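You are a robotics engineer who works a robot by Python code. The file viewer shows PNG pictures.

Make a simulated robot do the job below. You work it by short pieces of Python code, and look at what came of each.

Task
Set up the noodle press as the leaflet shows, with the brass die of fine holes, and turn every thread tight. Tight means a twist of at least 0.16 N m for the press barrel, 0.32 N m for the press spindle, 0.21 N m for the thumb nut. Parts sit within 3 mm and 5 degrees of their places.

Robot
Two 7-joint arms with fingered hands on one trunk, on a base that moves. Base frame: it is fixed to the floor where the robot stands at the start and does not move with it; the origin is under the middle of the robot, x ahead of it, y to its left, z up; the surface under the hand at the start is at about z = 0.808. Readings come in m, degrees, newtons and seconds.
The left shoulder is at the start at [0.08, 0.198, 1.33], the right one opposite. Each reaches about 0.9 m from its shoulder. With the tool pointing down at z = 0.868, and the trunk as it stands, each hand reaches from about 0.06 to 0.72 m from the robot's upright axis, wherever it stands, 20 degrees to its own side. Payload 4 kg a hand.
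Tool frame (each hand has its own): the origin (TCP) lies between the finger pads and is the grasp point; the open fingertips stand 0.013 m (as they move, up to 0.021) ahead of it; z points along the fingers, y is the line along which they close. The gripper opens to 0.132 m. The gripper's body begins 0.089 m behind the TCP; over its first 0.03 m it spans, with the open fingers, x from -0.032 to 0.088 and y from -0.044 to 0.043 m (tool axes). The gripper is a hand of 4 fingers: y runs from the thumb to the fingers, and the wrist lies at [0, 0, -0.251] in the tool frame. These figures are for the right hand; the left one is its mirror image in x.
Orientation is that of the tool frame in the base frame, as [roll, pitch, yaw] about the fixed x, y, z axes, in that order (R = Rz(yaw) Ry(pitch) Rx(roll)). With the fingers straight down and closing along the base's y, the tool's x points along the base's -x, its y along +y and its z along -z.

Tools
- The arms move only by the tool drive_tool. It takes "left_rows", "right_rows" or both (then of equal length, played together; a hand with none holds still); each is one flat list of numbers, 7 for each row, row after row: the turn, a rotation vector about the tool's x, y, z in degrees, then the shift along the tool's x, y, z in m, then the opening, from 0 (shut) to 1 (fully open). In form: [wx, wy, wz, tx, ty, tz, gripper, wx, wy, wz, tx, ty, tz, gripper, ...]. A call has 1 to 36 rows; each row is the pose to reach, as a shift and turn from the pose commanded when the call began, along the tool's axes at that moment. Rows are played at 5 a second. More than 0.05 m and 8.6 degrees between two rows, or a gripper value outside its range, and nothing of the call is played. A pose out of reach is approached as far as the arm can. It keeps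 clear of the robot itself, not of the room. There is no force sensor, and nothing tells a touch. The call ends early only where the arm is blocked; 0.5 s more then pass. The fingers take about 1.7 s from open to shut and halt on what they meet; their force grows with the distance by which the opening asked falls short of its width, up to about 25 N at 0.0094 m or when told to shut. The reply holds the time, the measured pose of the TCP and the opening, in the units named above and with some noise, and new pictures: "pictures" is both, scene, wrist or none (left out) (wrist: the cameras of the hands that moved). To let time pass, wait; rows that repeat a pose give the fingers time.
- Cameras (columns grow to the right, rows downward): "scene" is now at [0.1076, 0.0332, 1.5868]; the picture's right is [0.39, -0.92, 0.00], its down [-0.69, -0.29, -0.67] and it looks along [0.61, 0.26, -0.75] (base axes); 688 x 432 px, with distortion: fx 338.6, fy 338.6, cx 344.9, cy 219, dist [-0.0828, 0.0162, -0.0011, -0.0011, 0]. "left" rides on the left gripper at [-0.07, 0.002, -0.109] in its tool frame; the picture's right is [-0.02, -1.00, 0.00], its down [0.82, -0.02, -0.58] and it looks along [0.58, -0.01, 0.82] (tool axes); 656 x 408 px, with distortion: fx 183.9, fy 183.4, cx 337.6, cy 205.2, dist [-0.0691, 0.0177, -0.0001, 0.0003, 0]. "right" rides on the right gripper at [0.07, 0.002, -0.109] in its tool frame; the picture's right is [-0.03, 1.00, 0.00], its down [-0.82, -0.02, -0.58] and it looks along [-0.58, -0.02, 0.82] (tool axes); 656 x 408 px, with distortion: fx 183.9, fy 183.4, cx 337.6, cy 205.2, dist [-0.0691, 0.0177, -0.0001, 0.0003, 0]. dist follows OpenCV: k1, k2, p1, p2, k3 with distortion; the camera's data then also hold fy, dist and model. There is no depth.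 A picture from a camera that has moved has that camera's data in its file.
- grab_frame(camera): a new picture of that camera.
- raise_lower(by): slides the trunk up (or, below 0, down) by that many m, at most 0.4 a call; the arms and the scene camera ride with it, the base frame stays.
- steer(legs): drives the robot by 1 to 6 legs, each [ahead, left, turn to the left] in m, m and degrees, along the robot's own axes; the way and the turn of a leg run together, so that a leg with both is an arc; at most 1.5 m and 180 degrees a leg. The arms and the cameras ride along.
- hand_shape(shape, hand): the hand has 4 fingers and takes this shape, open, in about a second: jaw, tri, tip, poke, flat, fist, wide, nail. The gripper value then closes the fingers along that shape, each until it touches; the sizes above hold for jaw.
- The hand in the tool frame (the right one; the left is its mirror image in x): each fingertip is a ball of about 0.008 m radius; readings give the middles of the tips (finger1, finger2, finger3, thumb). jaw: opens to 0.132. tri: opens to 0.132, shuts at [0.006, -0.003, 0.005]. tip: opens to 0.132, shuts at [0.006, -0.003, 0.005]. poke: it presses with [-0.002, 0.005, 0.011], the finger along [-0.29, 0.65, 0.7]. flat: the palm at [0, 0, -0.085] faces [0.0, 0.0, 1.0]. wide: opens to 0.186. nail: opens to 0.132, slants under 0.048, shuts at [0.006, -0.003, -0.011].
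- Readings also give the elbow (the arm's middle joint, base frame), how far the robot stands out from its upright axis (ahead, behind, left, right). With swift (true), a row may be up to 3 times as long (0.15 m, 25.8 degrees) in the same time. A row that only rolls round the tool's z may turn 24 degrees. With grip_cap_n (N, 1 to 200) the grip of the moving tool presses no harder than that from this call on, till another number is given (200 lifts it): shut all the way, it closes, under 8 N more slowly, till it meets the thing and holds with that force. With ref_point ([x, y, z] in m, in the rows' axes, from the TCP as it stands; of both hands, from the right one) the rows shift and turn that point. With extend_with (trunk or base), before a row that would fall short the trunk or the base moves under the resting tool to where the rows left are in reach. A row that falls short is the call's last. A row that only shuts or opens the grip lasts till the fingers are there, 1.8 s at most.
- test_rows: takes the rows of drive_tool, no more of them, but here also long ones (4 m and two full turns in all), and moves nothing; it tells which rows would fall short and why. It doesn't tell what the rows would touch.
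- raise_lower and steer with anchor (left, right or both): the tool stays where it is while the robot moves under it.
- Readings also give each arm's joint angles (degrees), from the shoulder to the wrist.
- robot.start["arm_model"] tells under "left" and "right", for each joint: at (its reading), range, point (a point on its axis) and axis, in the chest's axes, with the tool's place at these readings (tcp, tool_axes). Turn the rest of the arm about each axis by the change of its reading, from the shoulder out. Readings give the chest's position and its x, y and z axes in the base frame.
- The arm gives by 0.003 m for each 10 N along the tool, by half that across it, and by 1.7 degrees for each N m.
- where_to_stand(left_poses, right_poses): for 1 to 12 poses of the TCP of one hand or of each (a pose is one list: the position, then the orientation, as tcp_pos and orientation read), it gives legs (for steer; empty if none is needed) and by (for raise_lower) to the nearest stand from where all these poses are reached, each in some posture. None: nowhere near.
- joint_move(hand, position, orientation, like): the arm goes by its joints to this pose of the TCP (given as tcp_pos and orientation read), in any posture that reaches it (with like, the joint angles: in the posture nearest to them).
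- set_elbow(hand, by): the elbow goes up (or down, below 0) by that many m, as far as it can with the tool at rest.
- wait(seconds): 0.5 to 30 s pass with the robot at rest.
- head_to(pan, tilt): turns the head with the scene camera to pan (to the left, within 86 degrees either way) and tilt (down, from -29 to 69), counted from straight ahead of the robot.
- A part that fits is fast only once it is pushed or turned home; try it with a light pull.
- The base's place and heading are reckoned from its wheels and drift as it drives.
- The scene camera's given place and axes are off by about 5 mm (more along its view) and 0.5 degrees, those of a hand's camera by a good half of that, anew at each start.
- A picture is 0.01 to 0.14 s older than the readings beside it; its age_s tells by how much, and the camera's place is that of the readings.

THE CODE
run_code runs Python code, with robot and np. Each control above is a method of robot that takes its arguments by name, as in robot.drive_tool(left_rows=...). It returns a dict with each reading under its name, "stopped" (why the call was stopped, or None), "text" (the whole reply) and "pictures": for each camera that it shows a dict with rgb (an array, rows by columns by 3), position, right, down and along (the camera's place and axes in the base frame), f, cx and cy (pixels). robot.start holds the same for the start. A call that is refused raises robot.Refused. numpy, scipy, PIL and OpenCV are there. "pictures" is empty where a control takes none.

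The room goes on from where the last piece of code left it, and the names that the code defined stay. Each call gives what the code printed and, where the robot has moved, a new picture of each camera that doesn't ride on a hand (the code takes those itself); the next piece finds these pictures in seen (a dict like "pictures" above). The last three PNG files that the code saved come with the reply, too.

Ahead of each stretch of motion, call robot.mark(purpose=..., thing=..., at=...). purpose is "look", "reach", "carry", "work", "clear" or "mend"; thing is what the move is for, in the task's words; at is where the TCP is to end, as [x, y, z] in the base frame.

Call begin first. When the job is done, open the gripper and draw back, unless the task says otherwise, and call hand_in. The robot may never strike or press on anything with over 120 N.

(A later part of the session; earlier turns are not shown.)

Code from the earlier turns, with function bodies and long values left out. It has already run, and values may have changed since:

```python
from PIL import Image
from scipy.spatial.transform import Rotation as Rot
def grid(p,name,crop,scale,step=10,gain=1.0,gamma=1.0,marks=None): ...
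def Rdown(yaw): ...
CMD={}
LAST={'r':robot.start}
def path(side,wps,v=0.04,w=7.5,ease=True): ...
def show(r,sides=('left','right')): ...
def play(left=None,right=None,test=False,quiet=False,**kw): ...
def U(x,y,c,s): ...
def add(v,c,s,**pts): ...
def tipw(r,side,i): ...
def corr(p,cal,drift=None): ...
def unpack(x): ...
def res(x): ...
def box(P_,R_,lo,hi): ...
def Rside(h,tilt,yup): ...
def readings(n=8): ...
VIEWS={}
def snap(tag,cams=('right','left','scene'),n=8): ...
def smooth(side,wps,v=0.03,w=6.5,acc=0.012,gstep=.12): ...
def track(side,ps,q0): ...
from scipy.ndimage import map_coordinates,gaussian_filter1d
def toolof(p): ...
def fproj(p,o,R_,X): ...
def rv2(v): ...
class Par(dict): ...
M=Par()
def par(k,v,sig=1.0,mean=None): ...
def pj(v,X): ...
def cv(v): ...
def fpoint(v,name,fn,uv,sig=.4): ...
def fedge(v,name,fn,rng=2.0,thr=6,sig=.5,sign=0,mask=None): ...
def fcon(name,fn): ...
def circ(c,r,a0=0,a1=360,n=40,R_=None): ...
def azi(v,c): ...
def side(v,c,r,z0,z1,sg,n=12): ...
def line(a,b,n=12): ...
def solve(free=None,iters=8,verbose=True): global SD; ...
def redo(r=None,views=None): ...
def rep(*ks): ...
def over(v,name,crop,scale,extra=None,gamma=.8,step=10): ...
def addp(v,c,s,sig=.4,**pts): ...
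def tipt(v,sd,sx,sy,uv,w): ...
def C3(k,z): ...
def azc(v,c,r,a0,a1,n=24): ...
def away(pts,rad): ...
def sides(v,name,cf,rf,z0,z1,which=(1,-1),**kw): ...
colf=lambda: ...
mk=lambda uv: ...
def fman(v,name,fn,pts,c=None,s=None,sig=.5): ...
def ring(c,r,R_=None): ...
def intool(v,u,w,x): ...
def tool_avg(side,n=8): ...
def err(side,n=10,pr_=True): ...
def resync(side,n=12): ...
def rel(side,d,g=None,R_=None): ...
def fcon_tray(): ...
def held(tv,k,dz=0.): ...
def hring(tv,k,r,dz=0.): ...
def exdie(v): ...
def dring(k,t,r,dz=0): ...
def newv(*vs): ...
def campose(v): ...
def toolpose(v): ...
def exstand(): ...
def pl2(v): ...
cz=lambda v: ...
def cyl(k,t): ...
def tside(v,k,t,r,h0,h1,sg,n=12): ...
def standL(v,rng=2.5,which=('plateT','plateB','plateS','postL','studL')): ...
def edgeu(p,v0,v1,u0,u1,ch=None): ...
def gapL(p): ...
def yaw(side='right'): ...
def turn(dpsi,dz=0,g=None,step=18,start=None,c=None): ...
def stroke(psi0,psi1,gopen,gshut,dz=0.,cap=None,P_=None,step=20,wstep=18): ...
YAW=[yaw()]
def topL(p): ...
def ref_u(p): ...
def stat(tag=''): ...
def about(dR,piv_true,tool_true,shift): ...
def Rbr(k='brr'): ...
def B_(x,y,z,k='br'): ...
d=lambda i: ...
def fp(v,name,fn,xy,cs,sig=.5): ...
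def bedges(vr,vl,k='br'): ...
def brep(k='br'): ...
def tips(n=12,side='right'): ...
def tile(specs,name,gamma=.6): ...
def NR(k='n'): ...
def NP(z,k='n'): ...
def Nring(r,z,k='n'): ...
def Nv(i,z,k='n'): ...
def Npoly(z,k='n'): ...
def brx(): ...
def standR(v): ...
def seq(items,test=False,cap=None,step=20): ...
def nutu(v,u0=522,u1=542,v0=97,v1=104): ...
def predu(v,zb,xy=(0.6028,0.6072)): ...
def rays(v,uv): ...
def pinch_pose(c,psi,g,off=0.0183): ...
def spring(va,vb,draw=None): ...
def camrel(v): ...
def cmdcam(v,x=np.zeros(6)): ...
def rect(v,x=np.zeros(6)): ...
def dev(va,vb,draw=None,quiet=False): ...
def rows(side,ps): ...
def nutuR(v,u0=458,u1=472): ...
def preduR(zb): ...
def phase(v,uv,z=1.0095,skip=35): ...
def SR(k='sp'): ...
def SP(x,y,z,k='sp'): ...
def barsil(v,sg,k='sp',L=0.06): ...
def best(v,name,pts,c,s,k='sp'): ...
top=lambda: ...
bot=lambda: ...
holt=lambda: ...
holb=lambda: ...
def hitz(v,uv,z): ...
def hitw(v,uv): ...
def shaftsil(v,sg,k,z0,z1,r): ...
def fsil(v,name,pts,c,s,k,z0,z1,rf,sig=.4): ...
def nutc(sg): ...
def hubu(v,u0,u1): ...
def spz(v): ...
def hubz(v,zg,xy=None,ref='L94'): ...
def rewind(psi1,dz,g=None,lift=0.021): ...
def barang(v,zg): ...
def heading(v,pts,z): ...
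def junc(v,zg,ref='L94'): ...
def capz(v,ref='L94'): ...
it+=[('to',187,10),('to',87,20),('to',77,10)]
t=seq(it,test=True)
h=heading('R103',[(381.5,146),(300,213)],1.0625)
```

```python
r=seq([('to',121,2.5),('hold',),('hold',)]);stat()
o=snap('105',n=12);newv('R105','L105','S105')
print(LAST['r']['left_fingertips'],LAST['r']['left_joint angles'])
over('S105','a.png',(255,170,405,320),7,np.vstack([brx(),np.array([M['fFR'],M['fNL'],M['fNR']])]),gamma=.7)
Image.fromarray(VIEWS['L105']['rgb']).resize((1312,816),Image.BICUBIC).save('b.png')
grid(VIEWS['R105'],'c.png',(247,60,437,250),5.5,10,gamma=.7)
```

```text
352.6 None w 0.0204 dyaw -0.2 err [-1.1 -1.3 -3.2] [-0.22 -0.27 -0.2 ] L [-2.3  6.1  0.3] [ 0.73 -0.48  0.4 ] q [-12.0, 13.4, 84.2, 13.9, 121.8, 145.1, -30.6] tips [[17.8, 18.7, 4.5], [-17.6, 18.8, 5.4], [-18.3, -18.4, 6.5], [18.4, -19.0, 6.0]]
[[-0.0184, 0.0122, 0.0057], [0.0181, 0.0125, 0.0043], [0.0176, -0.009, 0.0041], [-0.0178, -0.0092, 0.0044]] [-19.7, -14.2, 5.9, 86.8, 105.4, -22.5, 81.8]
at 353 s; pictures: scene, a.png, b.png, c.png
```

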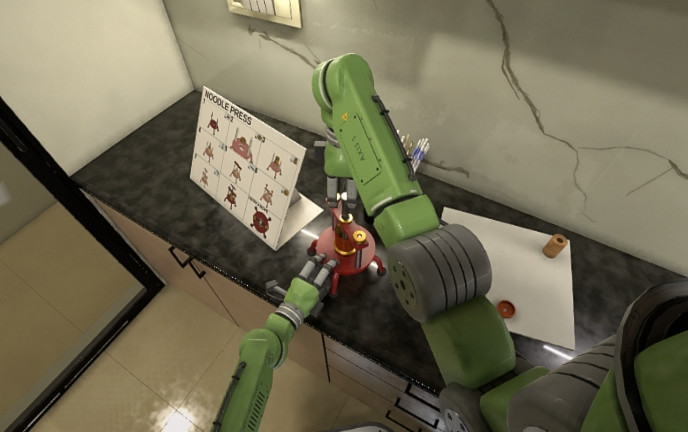

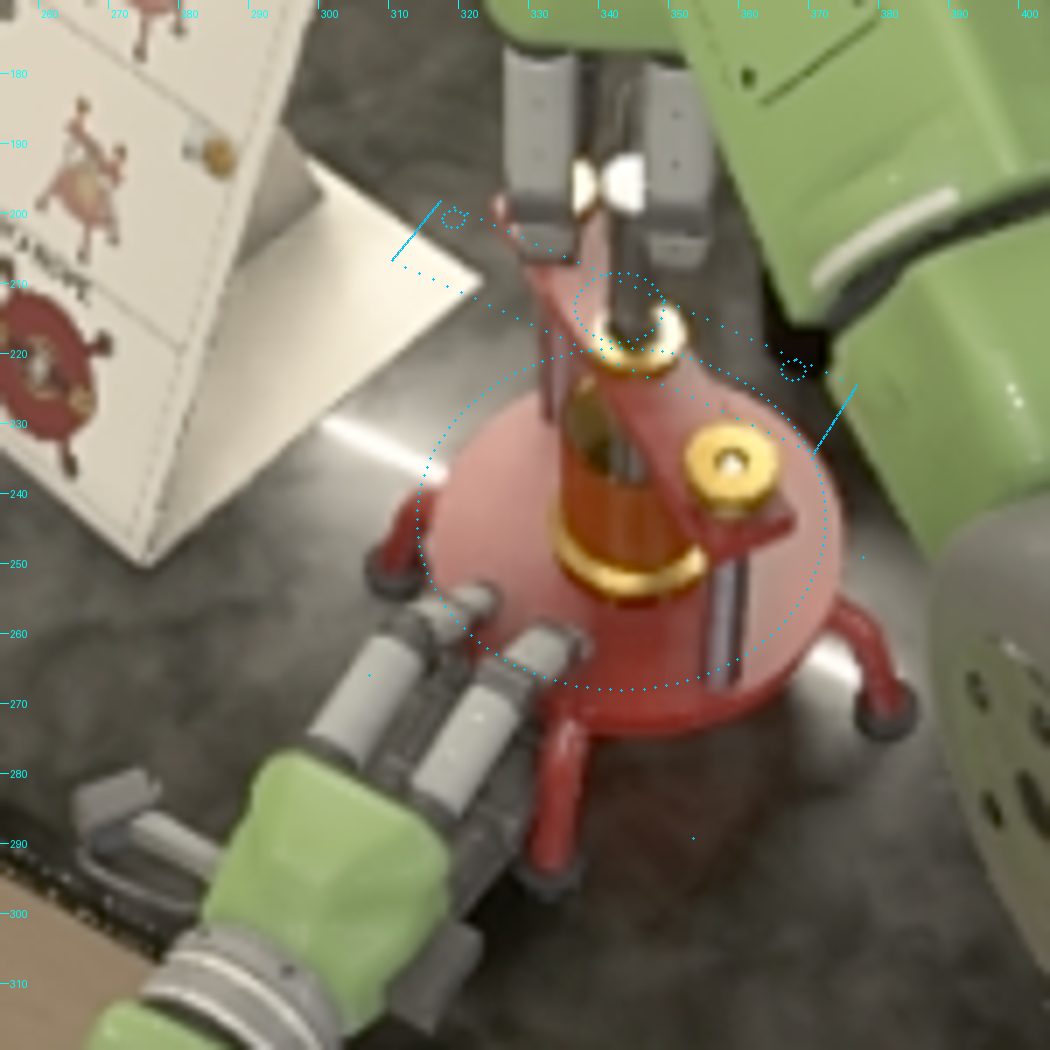

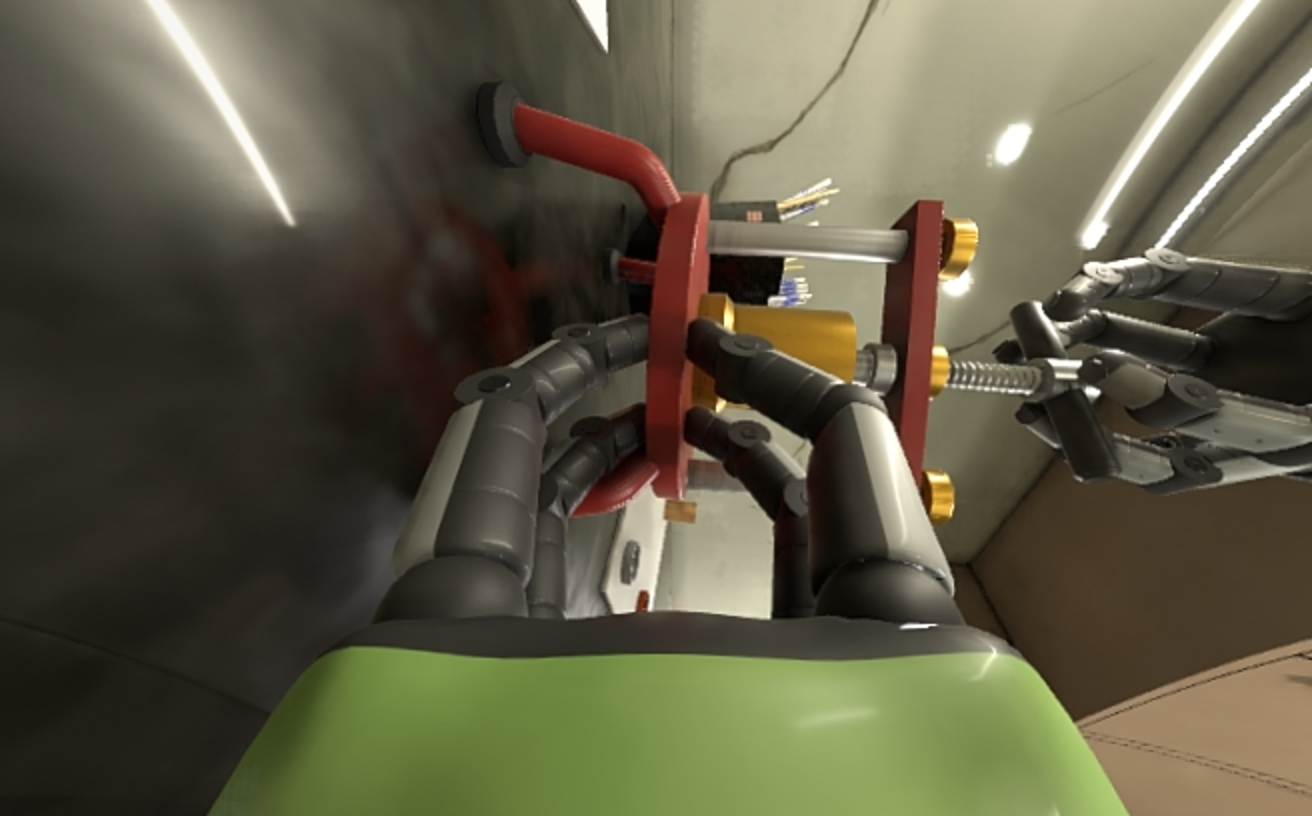

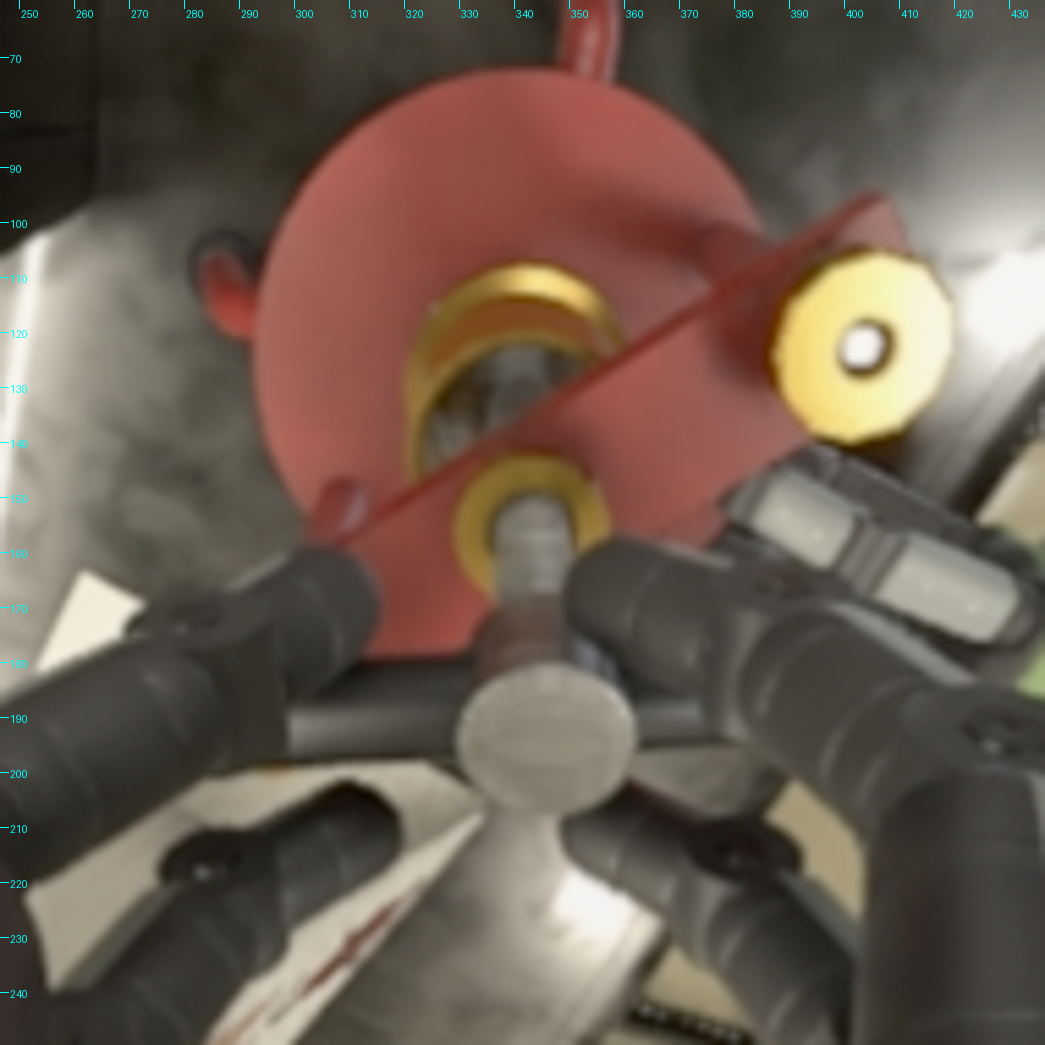

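```python
def edgeline(v,p0,p1,z,ch,rng=3,n=25):
    "heading of a straight edge near the pixels p0..p1, at height z"
    im=VIEWS[v]['rgb'].astype(float)@np.array(ch,float);p0=np.array(p0,float);p1=np.array(p1,float);t=(p1-p0)/np.linalg.norm(p1-p0);nn=np.array([-t[1],t[0]]);s=np.arange(-rng,rng,.05);out=[]
    for f in np.linspace(0,1,n):
        c=p0+(p1-p0)*f;Q=c+s[:,None]*nn;g=np.abs(gaussian_filter1d(map_coordinates(im,[Q[:,1],Q[:,0]],order=3),10,order=1));out.append(Q[g.argmax()])
    E=hitz(v,out,z)[:,:2];u_,s_,vt=np.linalg.svd(E-E.mean(0));return round(np.degrees(np.arctan2(vt[0,1],vt[0,0]))%180,2),round(s_[1]/np.sqrt(n)*1000,2)
v='R105'
X=hitz(v,[(403.2,122.5)],1.0085)[0];Bc=hitz(v,[(343.2,155.5)],1.0014)[0];Hc=hitz(v,[(345.8,194)],1.0735)[0]
print('nutR',X,'boss',Bc,'hub',Hc,'bridge',np.degrees(np.arctan2(*(Bc-X)[[1,0]])),'tool',toolpose(v)[0],CMD['right'][0])
print('bar',heading(v,[(302,198),(370,195.2)],1.0645),heading('R104',[(296,203.8),(392,193.6)],1.0645))
print('bridge edge',heading(v,[(316,155),(400,97)],0.9935),heading('R104',[(318,159),(400,96.5)],0.9935),heading('R103',[(327,124),(320,158)],0.9935))
print(hitz('S105',[(358.9,235.7)],1.0095),hitz('S105',[(345.3,216.3)],1.0014))
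print(junc('L102',1.075),capz('L102'))
tile([('L103',(420,150,560,215),6),('L105',(420,150,560,215),6)],'a.png',gamma=.7)
```

```text
nutR [0.5751 0.4802 1.0085] boss [0.6038 0.5341 1.0014] hub [0.6039 0.5346 1.0735] bridge 61.95544677984334 tool [0.6079 0.5449 1.0637] [0.609  0.5462 1.0669]
bar 32.146964896803155 32.4989555983573
bridge edge 64.18843579359678 62.95374199126675 64.279288844629
[[0.5751 0.4795 1.0095]] [[0.6053 0.5364 1.0014]]
1.07546 0.97892
at 353 s; pictures: t.png, a.png
```

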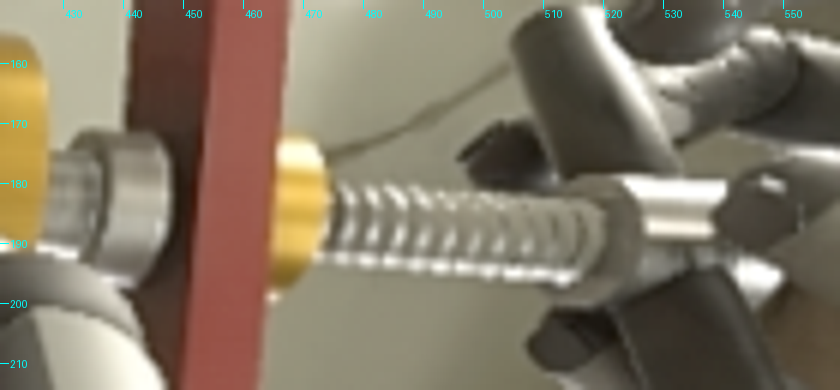

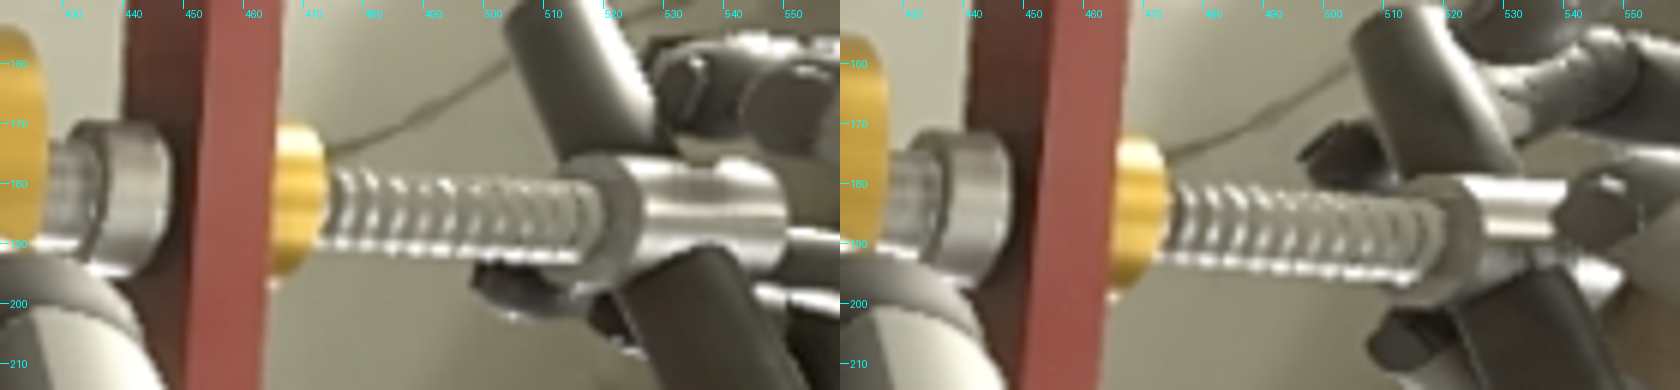

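```python
robot.mark(purpose='clear',thing='noodle press stand',at=[0.47,0.54,0.892])
P0,R0,_=CMD['left'];P1=P0+[-0.001,0.0055,0];P2=P0+[-0.003,0.009,0]
pl=[(P0+[-0.0005,0.003,0],R0,0.),(P1,R0,0.),(P1,R0,.3),(P2,R0,.3)]
sv=CMD['left'];CMD['left']=[P2,R0,.3];pl+=smooth('left',[((0.505,0.545,0.883),R0,.3,.014),((0.465,0.54,0.893),R0,.3,.018)]);CMD['left']=sv
t=play(left=pl,test=True)
if 'every row is in reach' in t['text']:
    r=play(left=pl,quiet=True);stat()
    o=snap('106',n=12);newv('R106','L106','S106')
    print(LAST['r']['left_joint angles'])
    Image.fromarray(VIEWS['L106']['rgb']).resize((1312,816),Image.BICUBIC).save('b.png')
    grid(VIEWS['R106'],'c.png',(247,60,437,250),5.5,10,gamma=.7)
```

```text
every row is in reach
left fingertips at the last pose, as now bent (base frame): [[0.467, 0.557, 0.879], [0.47, 0.521, 0.879], [0.473, 0.521, 0.901], [0.469, 0.557, 0.9]]
 356.2 None w 0.0226 dyaw -0.3 err [ 0.4 -1.6 -1.3] [-0.17 -0.33 -0.24] L [-1.2 -0.6 -1.1] [-0.11 -0.12  0.02] q [-12.1, 14.0, 83.7, 13.8, 121.8, 145.1, -30.5] tips [[17.8, 18.7, 4.5], [-18.0, 19.4, 4.9], [-18.3, -18.4, 6.5], [19.4, -19.3, 4.8]]
[-9.9, -27.5, 8.6, 97.4, 102.6, -34.0, 89.6]
at 356 s; pictures: scene, b.png, c.png
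```

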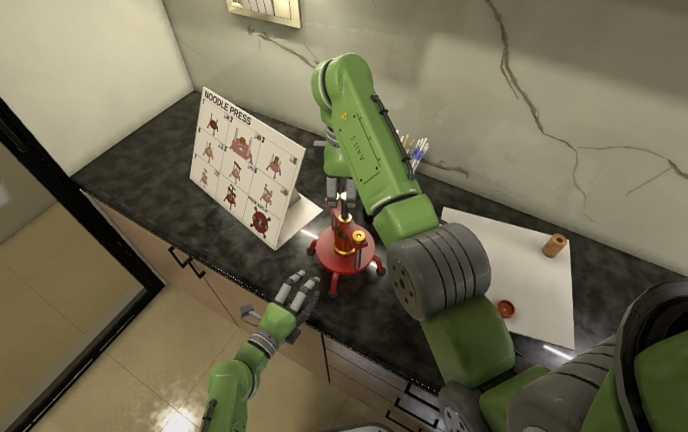

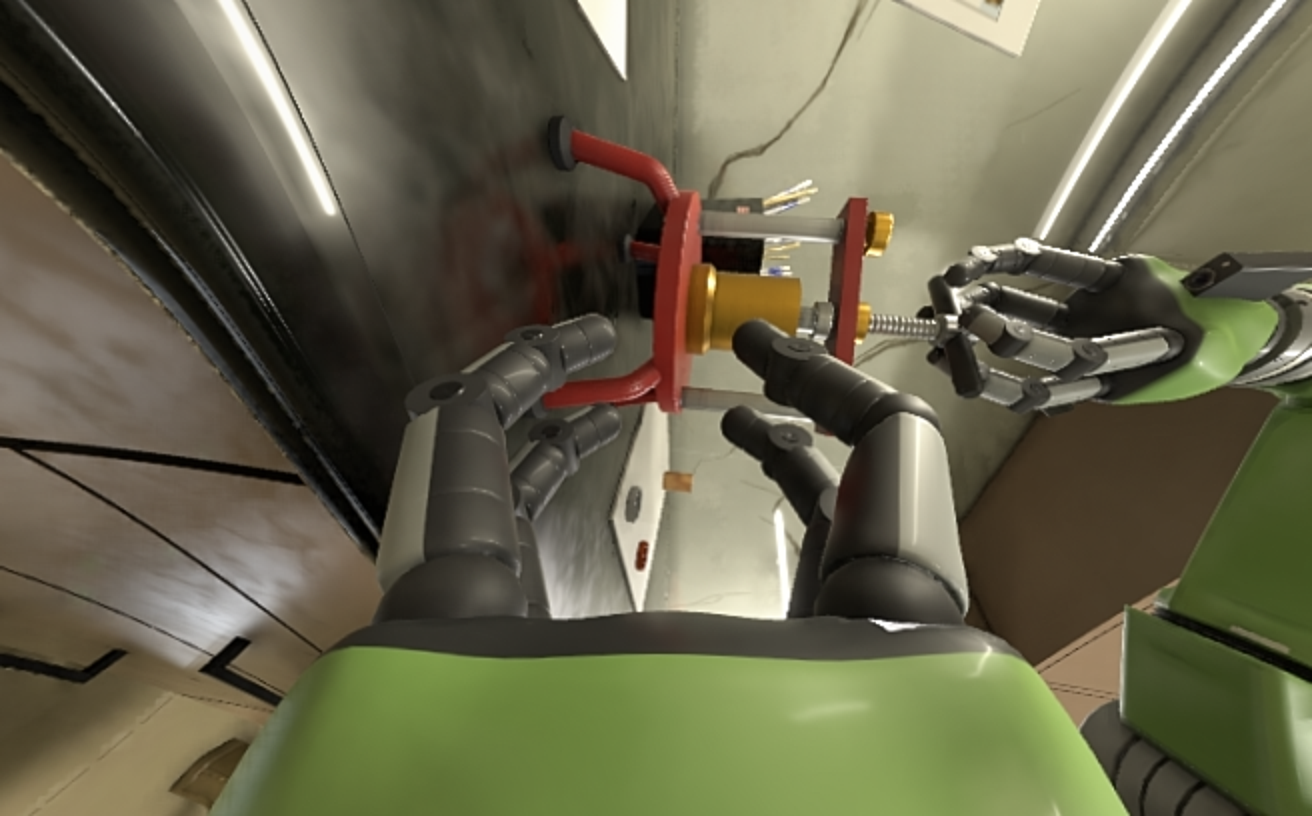

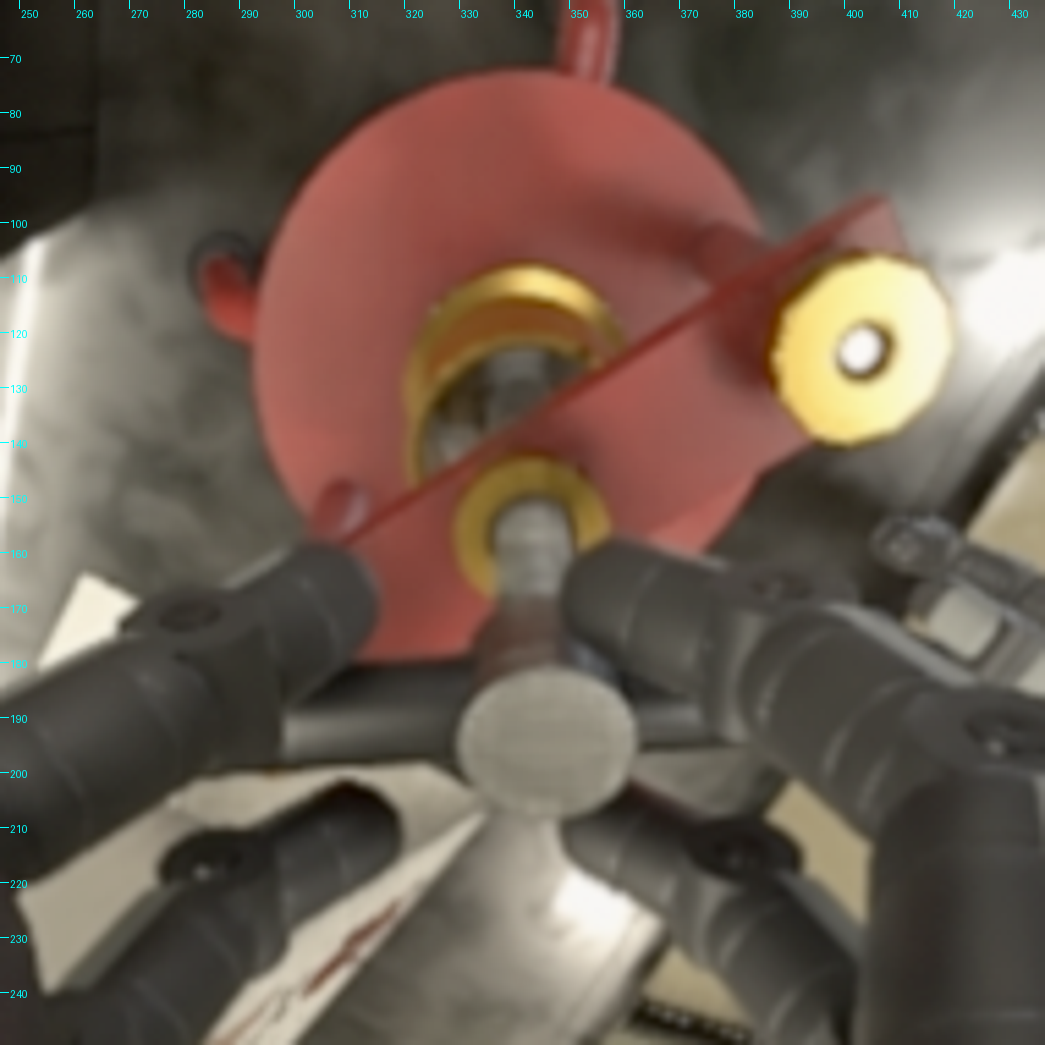

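```python
o=snap('107')
from PIL import Image
grid(VIEWS['R107'],'a.png',(180,60,500,330),3,20,gamma=.7)
grid(VIEWS['L107'],'b.png',(0,0,656,408),1.6,50,gamma=.7)
grid(VIEWS['S107'],'c.png',(0,0,688,432),1.6,50,gamma=.8)
stat()
print(LAST['r']['text'])
```

```text
356.2 None w 0.0226 dyaw -0.3 err [ 0.4 -1.6 -1.3] [-0.17 -0.33 -0.24] L [-1.2 -0.6 -1.1] [-0.11 -0.12  0.02] q [-12.1, 14.0, 83.7, 13.8, 121.8, 145.1, -30.5] tips [[17.8, 18.7, 4.5], [-18.0, 19.4, 4.9], [-18.3, -18.4, 6.5], [19.4, -19.3, 4.8]]
time_s: 356.2
left_tcp_pos: [0.4635, 0.5392, 0.8923]
left_orientation: [-98.2, 0.0, -83.4]
left_gripper_width: 0.0398
left_shape: jaw
left_fingertips: [[-0.0179, 0.0276, 0.0042], [0.0173, 0.0277, 0.0054], [0.018, -0.027, 0.005], [-0.0179, -0.0281, 0.0047]]
left_joint angles: [-9.9, -27.5, 8.6, 97.4, 102.6, -34.0, 89.6]
left_elbow: [-0.0162, 0.3357, 1.0237]
right_tcp_pos: [0.6098, 0.5449, 1.0654]
right_orientation: [-179.9, -0.4, -59.3]
right_gripper_width: 0.0226
right_shape: jaw
right_fingertips: [[0.0178, 0.0187, 0.0045], [-0.018, 0.0194, 0.0049], [-0.0183, -0.0184, 0.0065], [0.0194, -0.0193, 0.0048]]
right_joint angles: [-12.1, 14.0, 83.7, 13.8, 121.8, 145.1, -30.5]
right_elbow: [0.4482, 0.292, 1.2368]
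left joints allow a turn about the tool's z of: [260.0, -120.0]
trunk travel left (down, up): [-0.753, 0.087]
robot x, y, heading: [0.1462, 0.2038, 46.0]
stands out: [0.634, 0.275, 0.276, 0.279]
chest position: [0.1483, 0.201, 1.3437]
chest axes: [[0.6937, 0.7203, -0.0012], [-0.7203, 0.6937, 0.0005], [0.0012, 0.0005, 1.0]]
head pan, tilt: [-10.0, 52.1]
at 356 s; pictures: a.png, b.png, c.png
```

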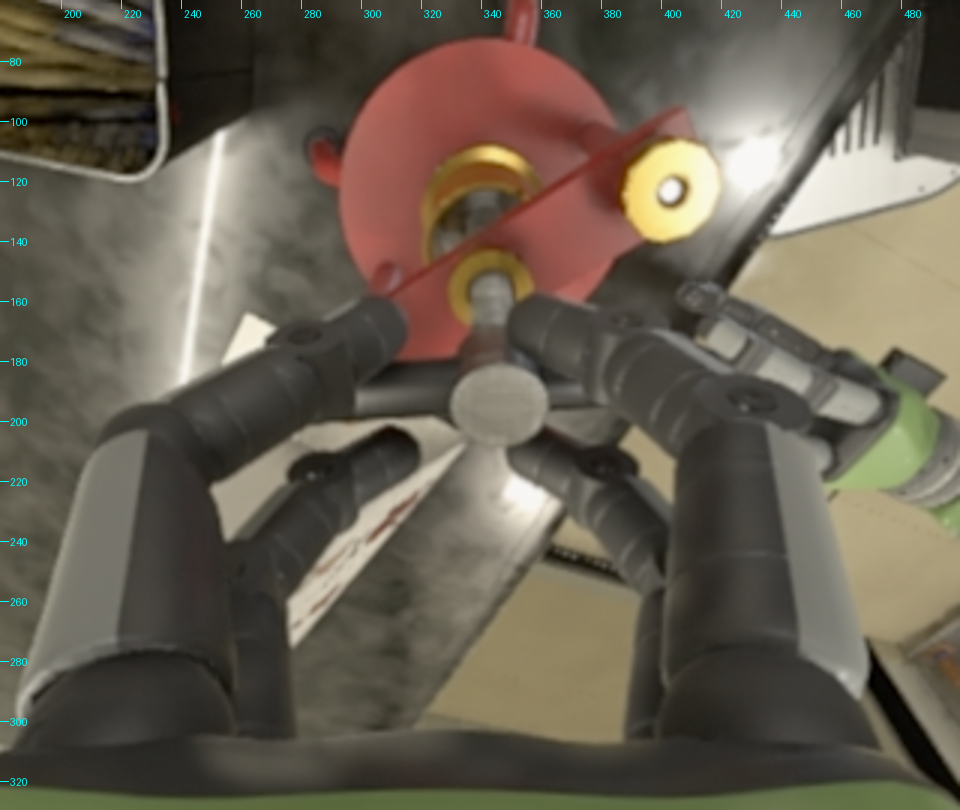

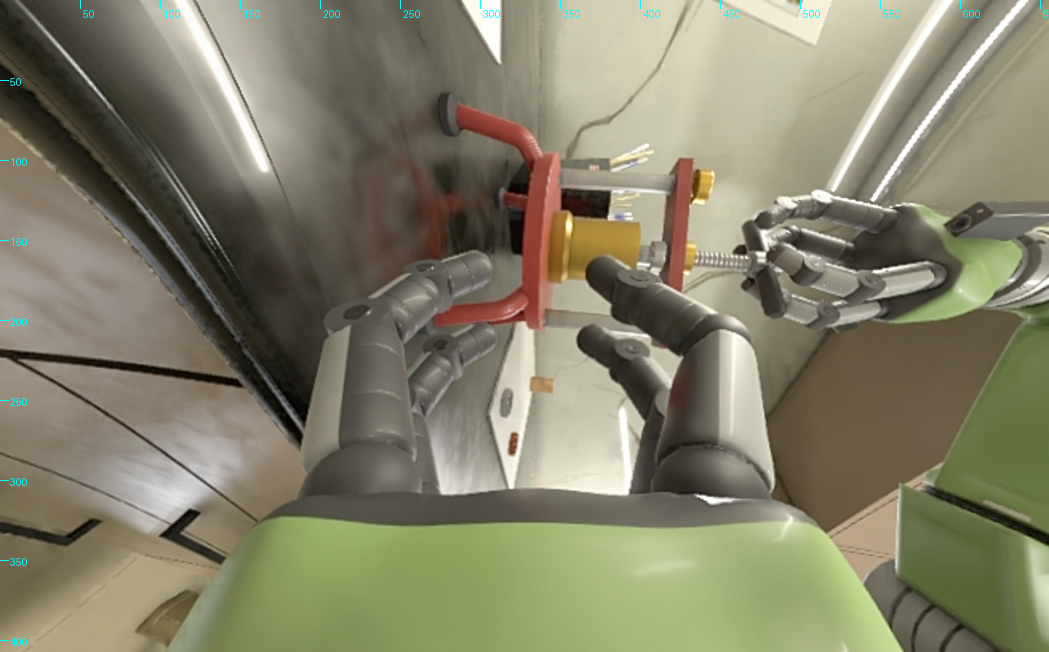

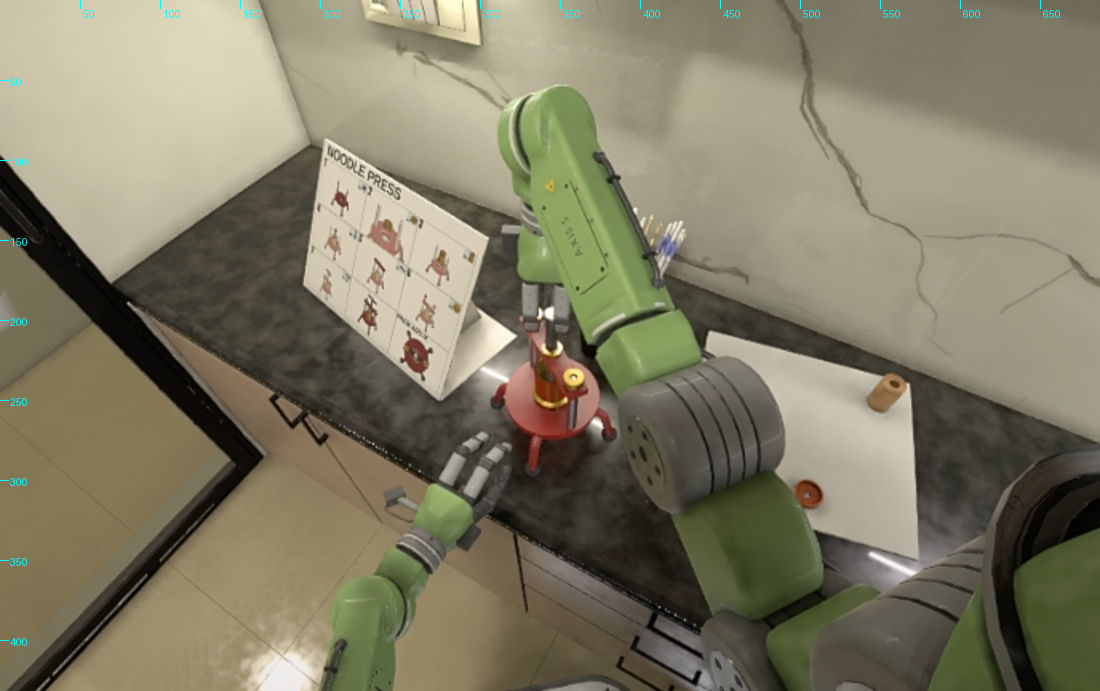

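```python
newv('R107','L107','S107')
H=hitz('R107',[(346.2,194.5)],1.0735)[0];print(H)
r=LAST['r']
Rm=Rot.from_euler('xyz',r['right_orientation'],degrees=True).as_matrix();Pm=np.array(r['right_tcp_pos'])
print('hub in tool',Rm.T@(H-Pm))
print('cmd tool',CMD['right'][1].T@(H-CMD['right'][0]))
tips=np.array(r['right_fingertips'])@Rm.T+Pm
print(tips)
print(pj('R107',tips))
for z in (1.0735,): print(hitz('R107',[(346.2,194.5)],z))
print('collar',hitz('R107',[(343.2,155.5)],1.0012))
grid(VIEWS['R107'],'a.png',(280,130,410,240),8,10,gamma=.55,marks=pj('R107',tips))
```

```text
(v, uv, z)
[0.6043 0.5354 1.0735]
hub in tool [ 0.0054  0.0095 -0.0081]
cmd tool [ 0.0068  0.0096 -0.0066]
[[0.6028 0.52   1.061 ]
 [0.584  0.5504 1.0603]
 [0.6163 0.57   1.0588]
 [0.6363 0.538  1.0608]]
[[358.6309 169.6722]
 [357.5287 210.1215]
 [311.2885 210.1513]
 [304.1222 168.6319]]
[[0.6043 0.5354 1.0735]]
collar [[0.605  0.5344 1.0012]]
at 356 s; pictures: a.png
```

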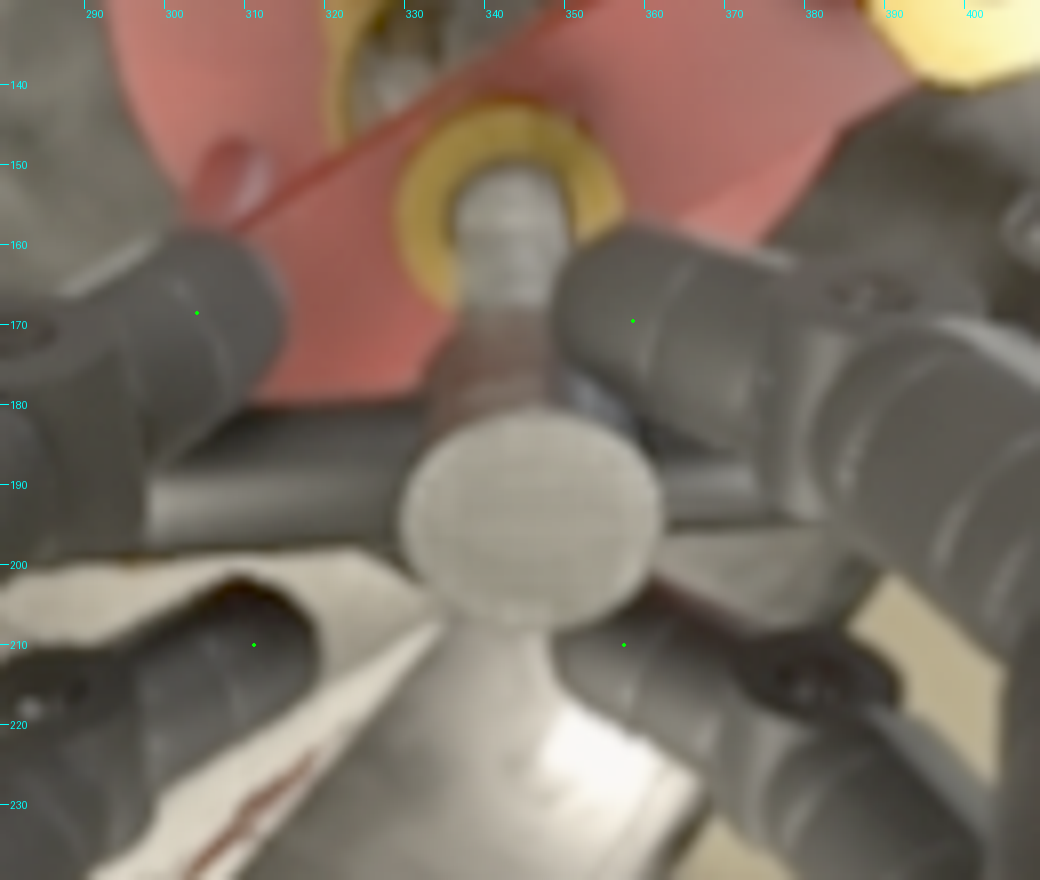

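```python
P1=np.array([0.6038,0.5372,1.0669]);P0=CMD['right'][0].copy()
def path_back(a,b,step=2.5,P=P1,g=.36):
    n=int(np.ceil(abs(b-a)/step));return [(P,Rdown(a+(b-a)*(i+1)/n),g) for i in range(n)]
ps=[(P0+(P1-P0)*.5,Rdown(121.5),.27),(P1,Rdown(122.5),.36)]+path_back(122.5,140)
play(right=ps+path_back(140,168,4),test=True)
```

```text
every row is in reach
right fingertips at the last pose, as now bent (base frame): [[0.618, 0.515, 1.06], [0.582, 0.523, 1.059], [0.59, 0.56, 1.059], [0.626, 0.552, 1.06]]
at 356 s; pictures: scene
```

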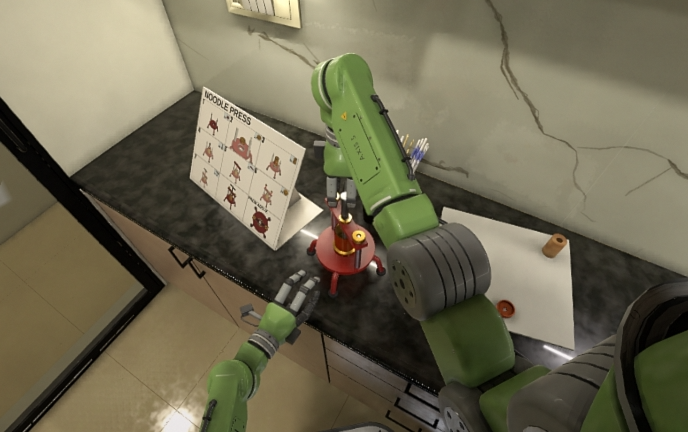

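```python
robot.mark(purpose='mend',thing='noodle press',at=[float(x) for x in P1])
play(right=ps,quiet=True);YAW[0]=140.
stat()
snap('108');newv('R108','L108','S108')
tile([('R107',(260,70,440,240),3.2),('R108',(260,70,440,240),3.2)],'a.png')
tile([('S107',(290,170,400,310),4),('S108',(290,170,400,310),4)],'b.png',gamma=.8)
```

```text
358.4 None w 0.0471 dyaw -1.0 err [-1.1  0.1 -2.6] [-0.32 -0.14 -1.09] L [-1.1  0.7 -1.9] [-0.13 -0.1   0.02] q [-12.1, 10.8, 86.7, 14.7, 120.3, 147.0, -50.3] tips [[17.2, 32.3, 6.4], [-18.2, 31.2, 4.4], [-18.6, -31.3, 5.3], [18.9, -31.6, 5.2]]
at 358 s; pictures: scene, a.png, t.png, b.png
```

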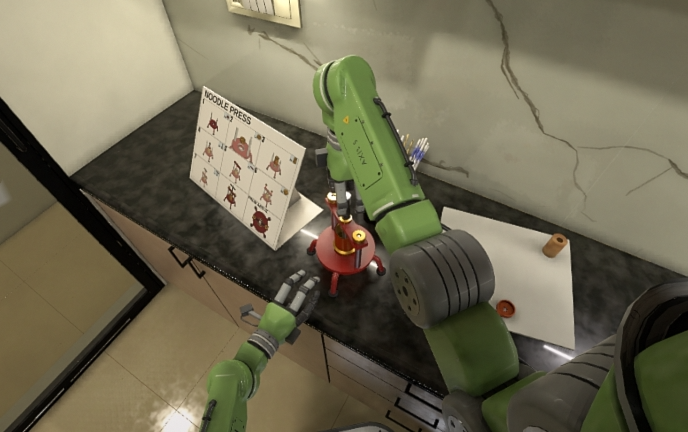

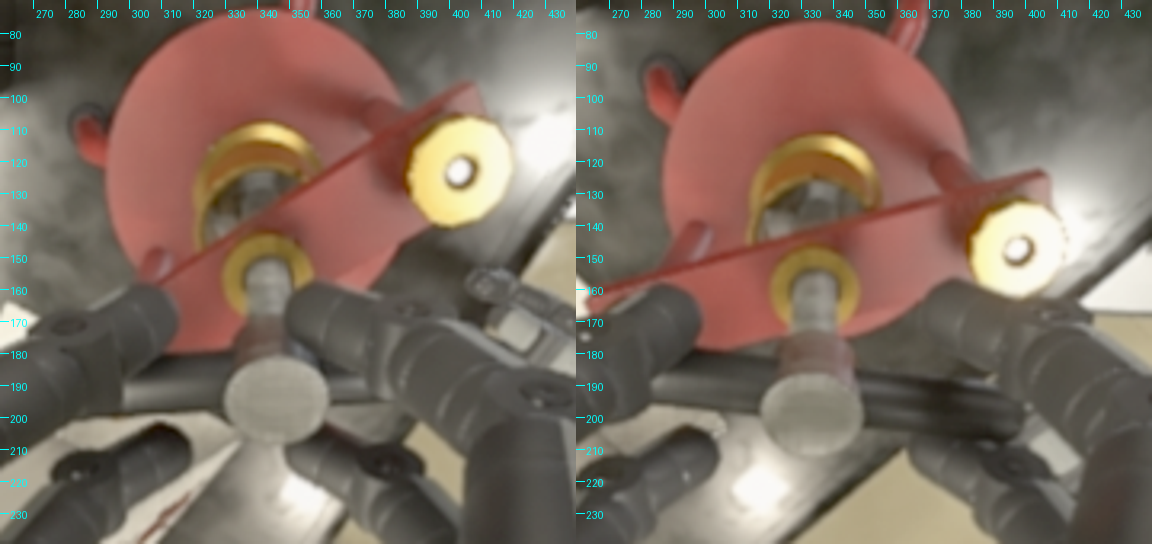

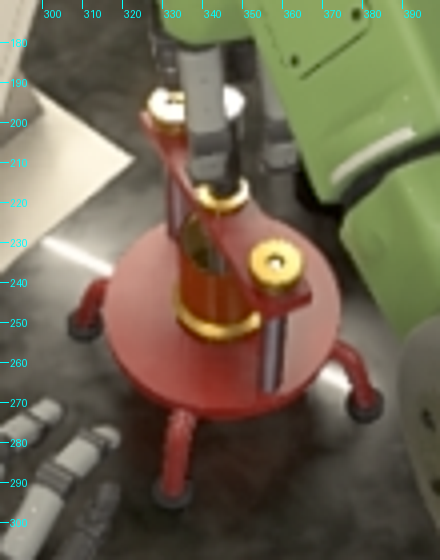

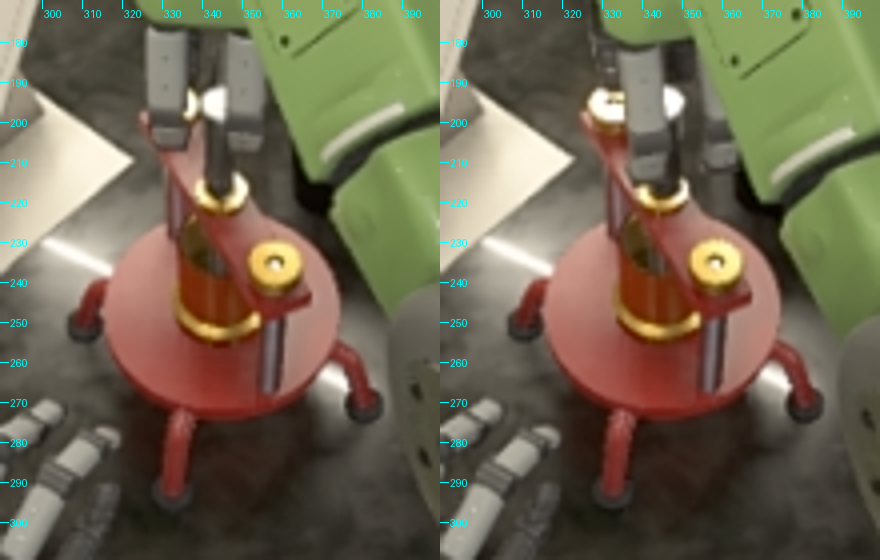

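```python
grid(VIEWS['R108'],'a.png',(265,110,425,230),7,10,gamma=.5)
print('bridge 107',edgeline('R107',(312,157),(400,97),0.9935,(1,-1,0)))
print('bridge 108',edgeline('R108',(275,160),(400,124),0.9935,(1,-1,0)))
print('bar 107 top',edgeline('R107',(312,180.3),(330,179.3),1.066,(1,0,0),2))
print('bar 107 low',heading('R107',[(300,199),(378,195.5)],1.0625))
for i in range(3): stat()
```

```text
bridge 107 (np.float64(62.69), np.float64(0.41))
bridge 108 (np.float64(64.55), np.float64(1.0))
bar 107 top (np.float64(34.01), np.float64(0.04))
bar 107 low 32.42140207484405
 358.4 None w 0.0471 dyaw -1.0 err [-1.1  0.1 -2.6] [-0.32 -0.14 -1.09] L [-1.1  0.7 -1.9] [-0.13 -0.1   0.02] q [-12.1, 10.8, 86.7, 14.7, 120.3, 147.0, -50.3] tips [[17.2, 32.3, 6.4], [-18.2, 31.2, 4.4], [-18.6, -31.3, 5.3], [18.9, -31.6, 5.2]]
 358.4 None w 0.0471 dyaw -1.0 err [-1.1  0.1 -2.6] [-0.32 -0.14 -1.09] L [-1.1  0.7 -1.9] [-0.13 -0.1   0.02] q [-12.1, 10.8, 86.7, 14.7, 120.3, 147.0, -50.3] tips [[17.2, 32.3, 6.4], [-18.2, 31.2, 4.4], [-18.6, -31.3, 5.3], [18.9, -31.6, 5.2]]
 358.4 None w 0.0471 dyaw -1.0 err [-1.1  0.1 -2.6] [-0.32 -0.14 -1.09] L [-1.1  0.7 -1.9] [-0.13 -0.1   0.02] q [-12.1, 10.8, 86.7, 14.7, 120.3, 147.0, -50.3] tips [[17.2, 32.3, 6.4], [-18.2, 31.2, 4.4], [-18.6, -31.3, 5.3], [18.9, -31.6, 5.2]]
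at 358 s; pictures: a.png
```

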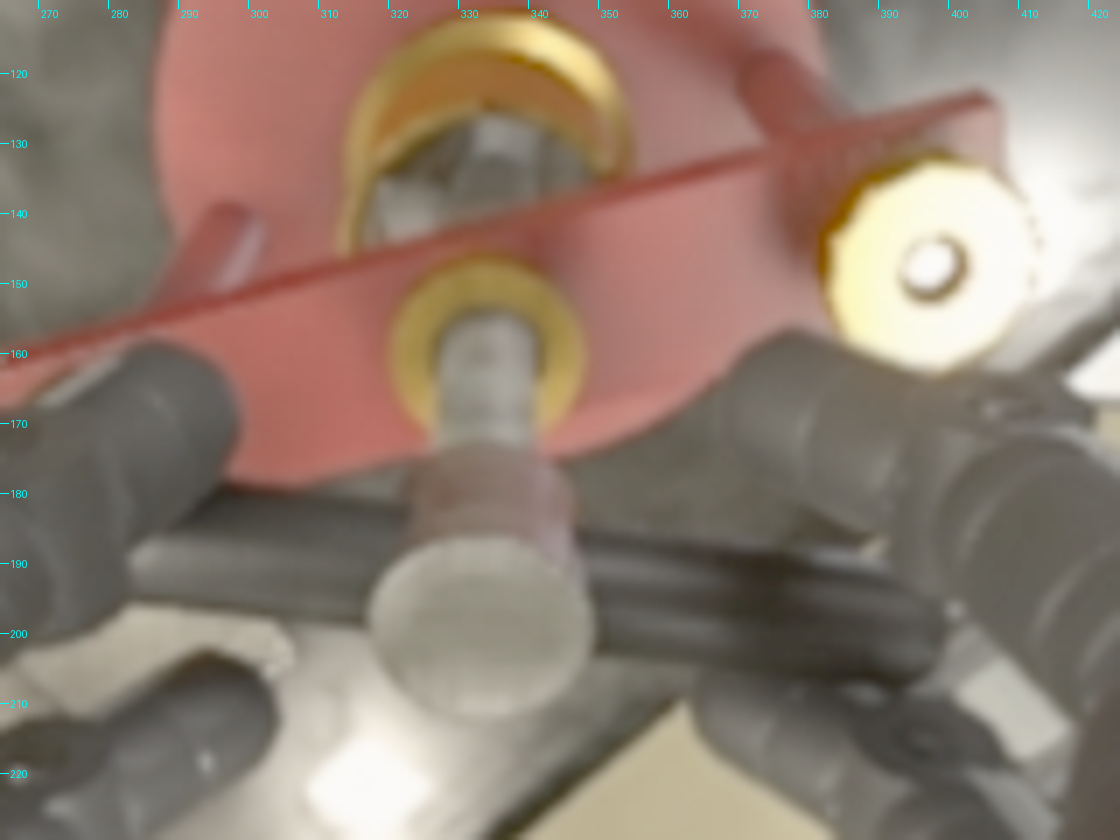

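```python
print('bar 108 low',heading('R108',[(282,195.3),(380,206.5)],1.0625), edgeline('R108',(284,195.5),(314,199),1.0625,(1,1,1),2))
print('bar 108 top',heading('R108',[(300,179.5),(384,189)],1.0625))
print('bridge',heading('R108',[(266,161),(404,122.7)],0.9935),heading('R107',[(312,157),(404,95)],0.9935))
x=dev('R107','R108',draw='a.png')
print(np.round(hitz('R108',[(333.3,159.5)],1.0012),4),np.round(hitz('R108',[(397.3,147.5)],1.012),4))
print(np.round(hitz('R107',[(343.2,155.5)],1.0012),4),np.round(hitz('R107',[(403,123.2)],1.012),4))
tile([('L107',(260,40,520,230),2.3),('L108',(260,40,520,230),2.3)],'b.png',gamma=.8)
```

```text
bar 108 low 39.39605234172768 (np.float64(39.42), np.float64(0.14))
bar 108 top 40.04188470658963
bridge 62.867737443580964 63.48742468767408
R107 R108 n 312 inl 208 deg [-0.083  0.151 -0.729] +- 0.009 mm [-0.37  0.77  0.47]
[[0.6054 0.5358 1.0012]] [[0.5772 0.4814 1.012 ]]
[[0.605  0.5344 1.0012]] [[0.5771 0.4804 1.012 ]]
at 358 s; pictures: a.png, t.png, b.png
```

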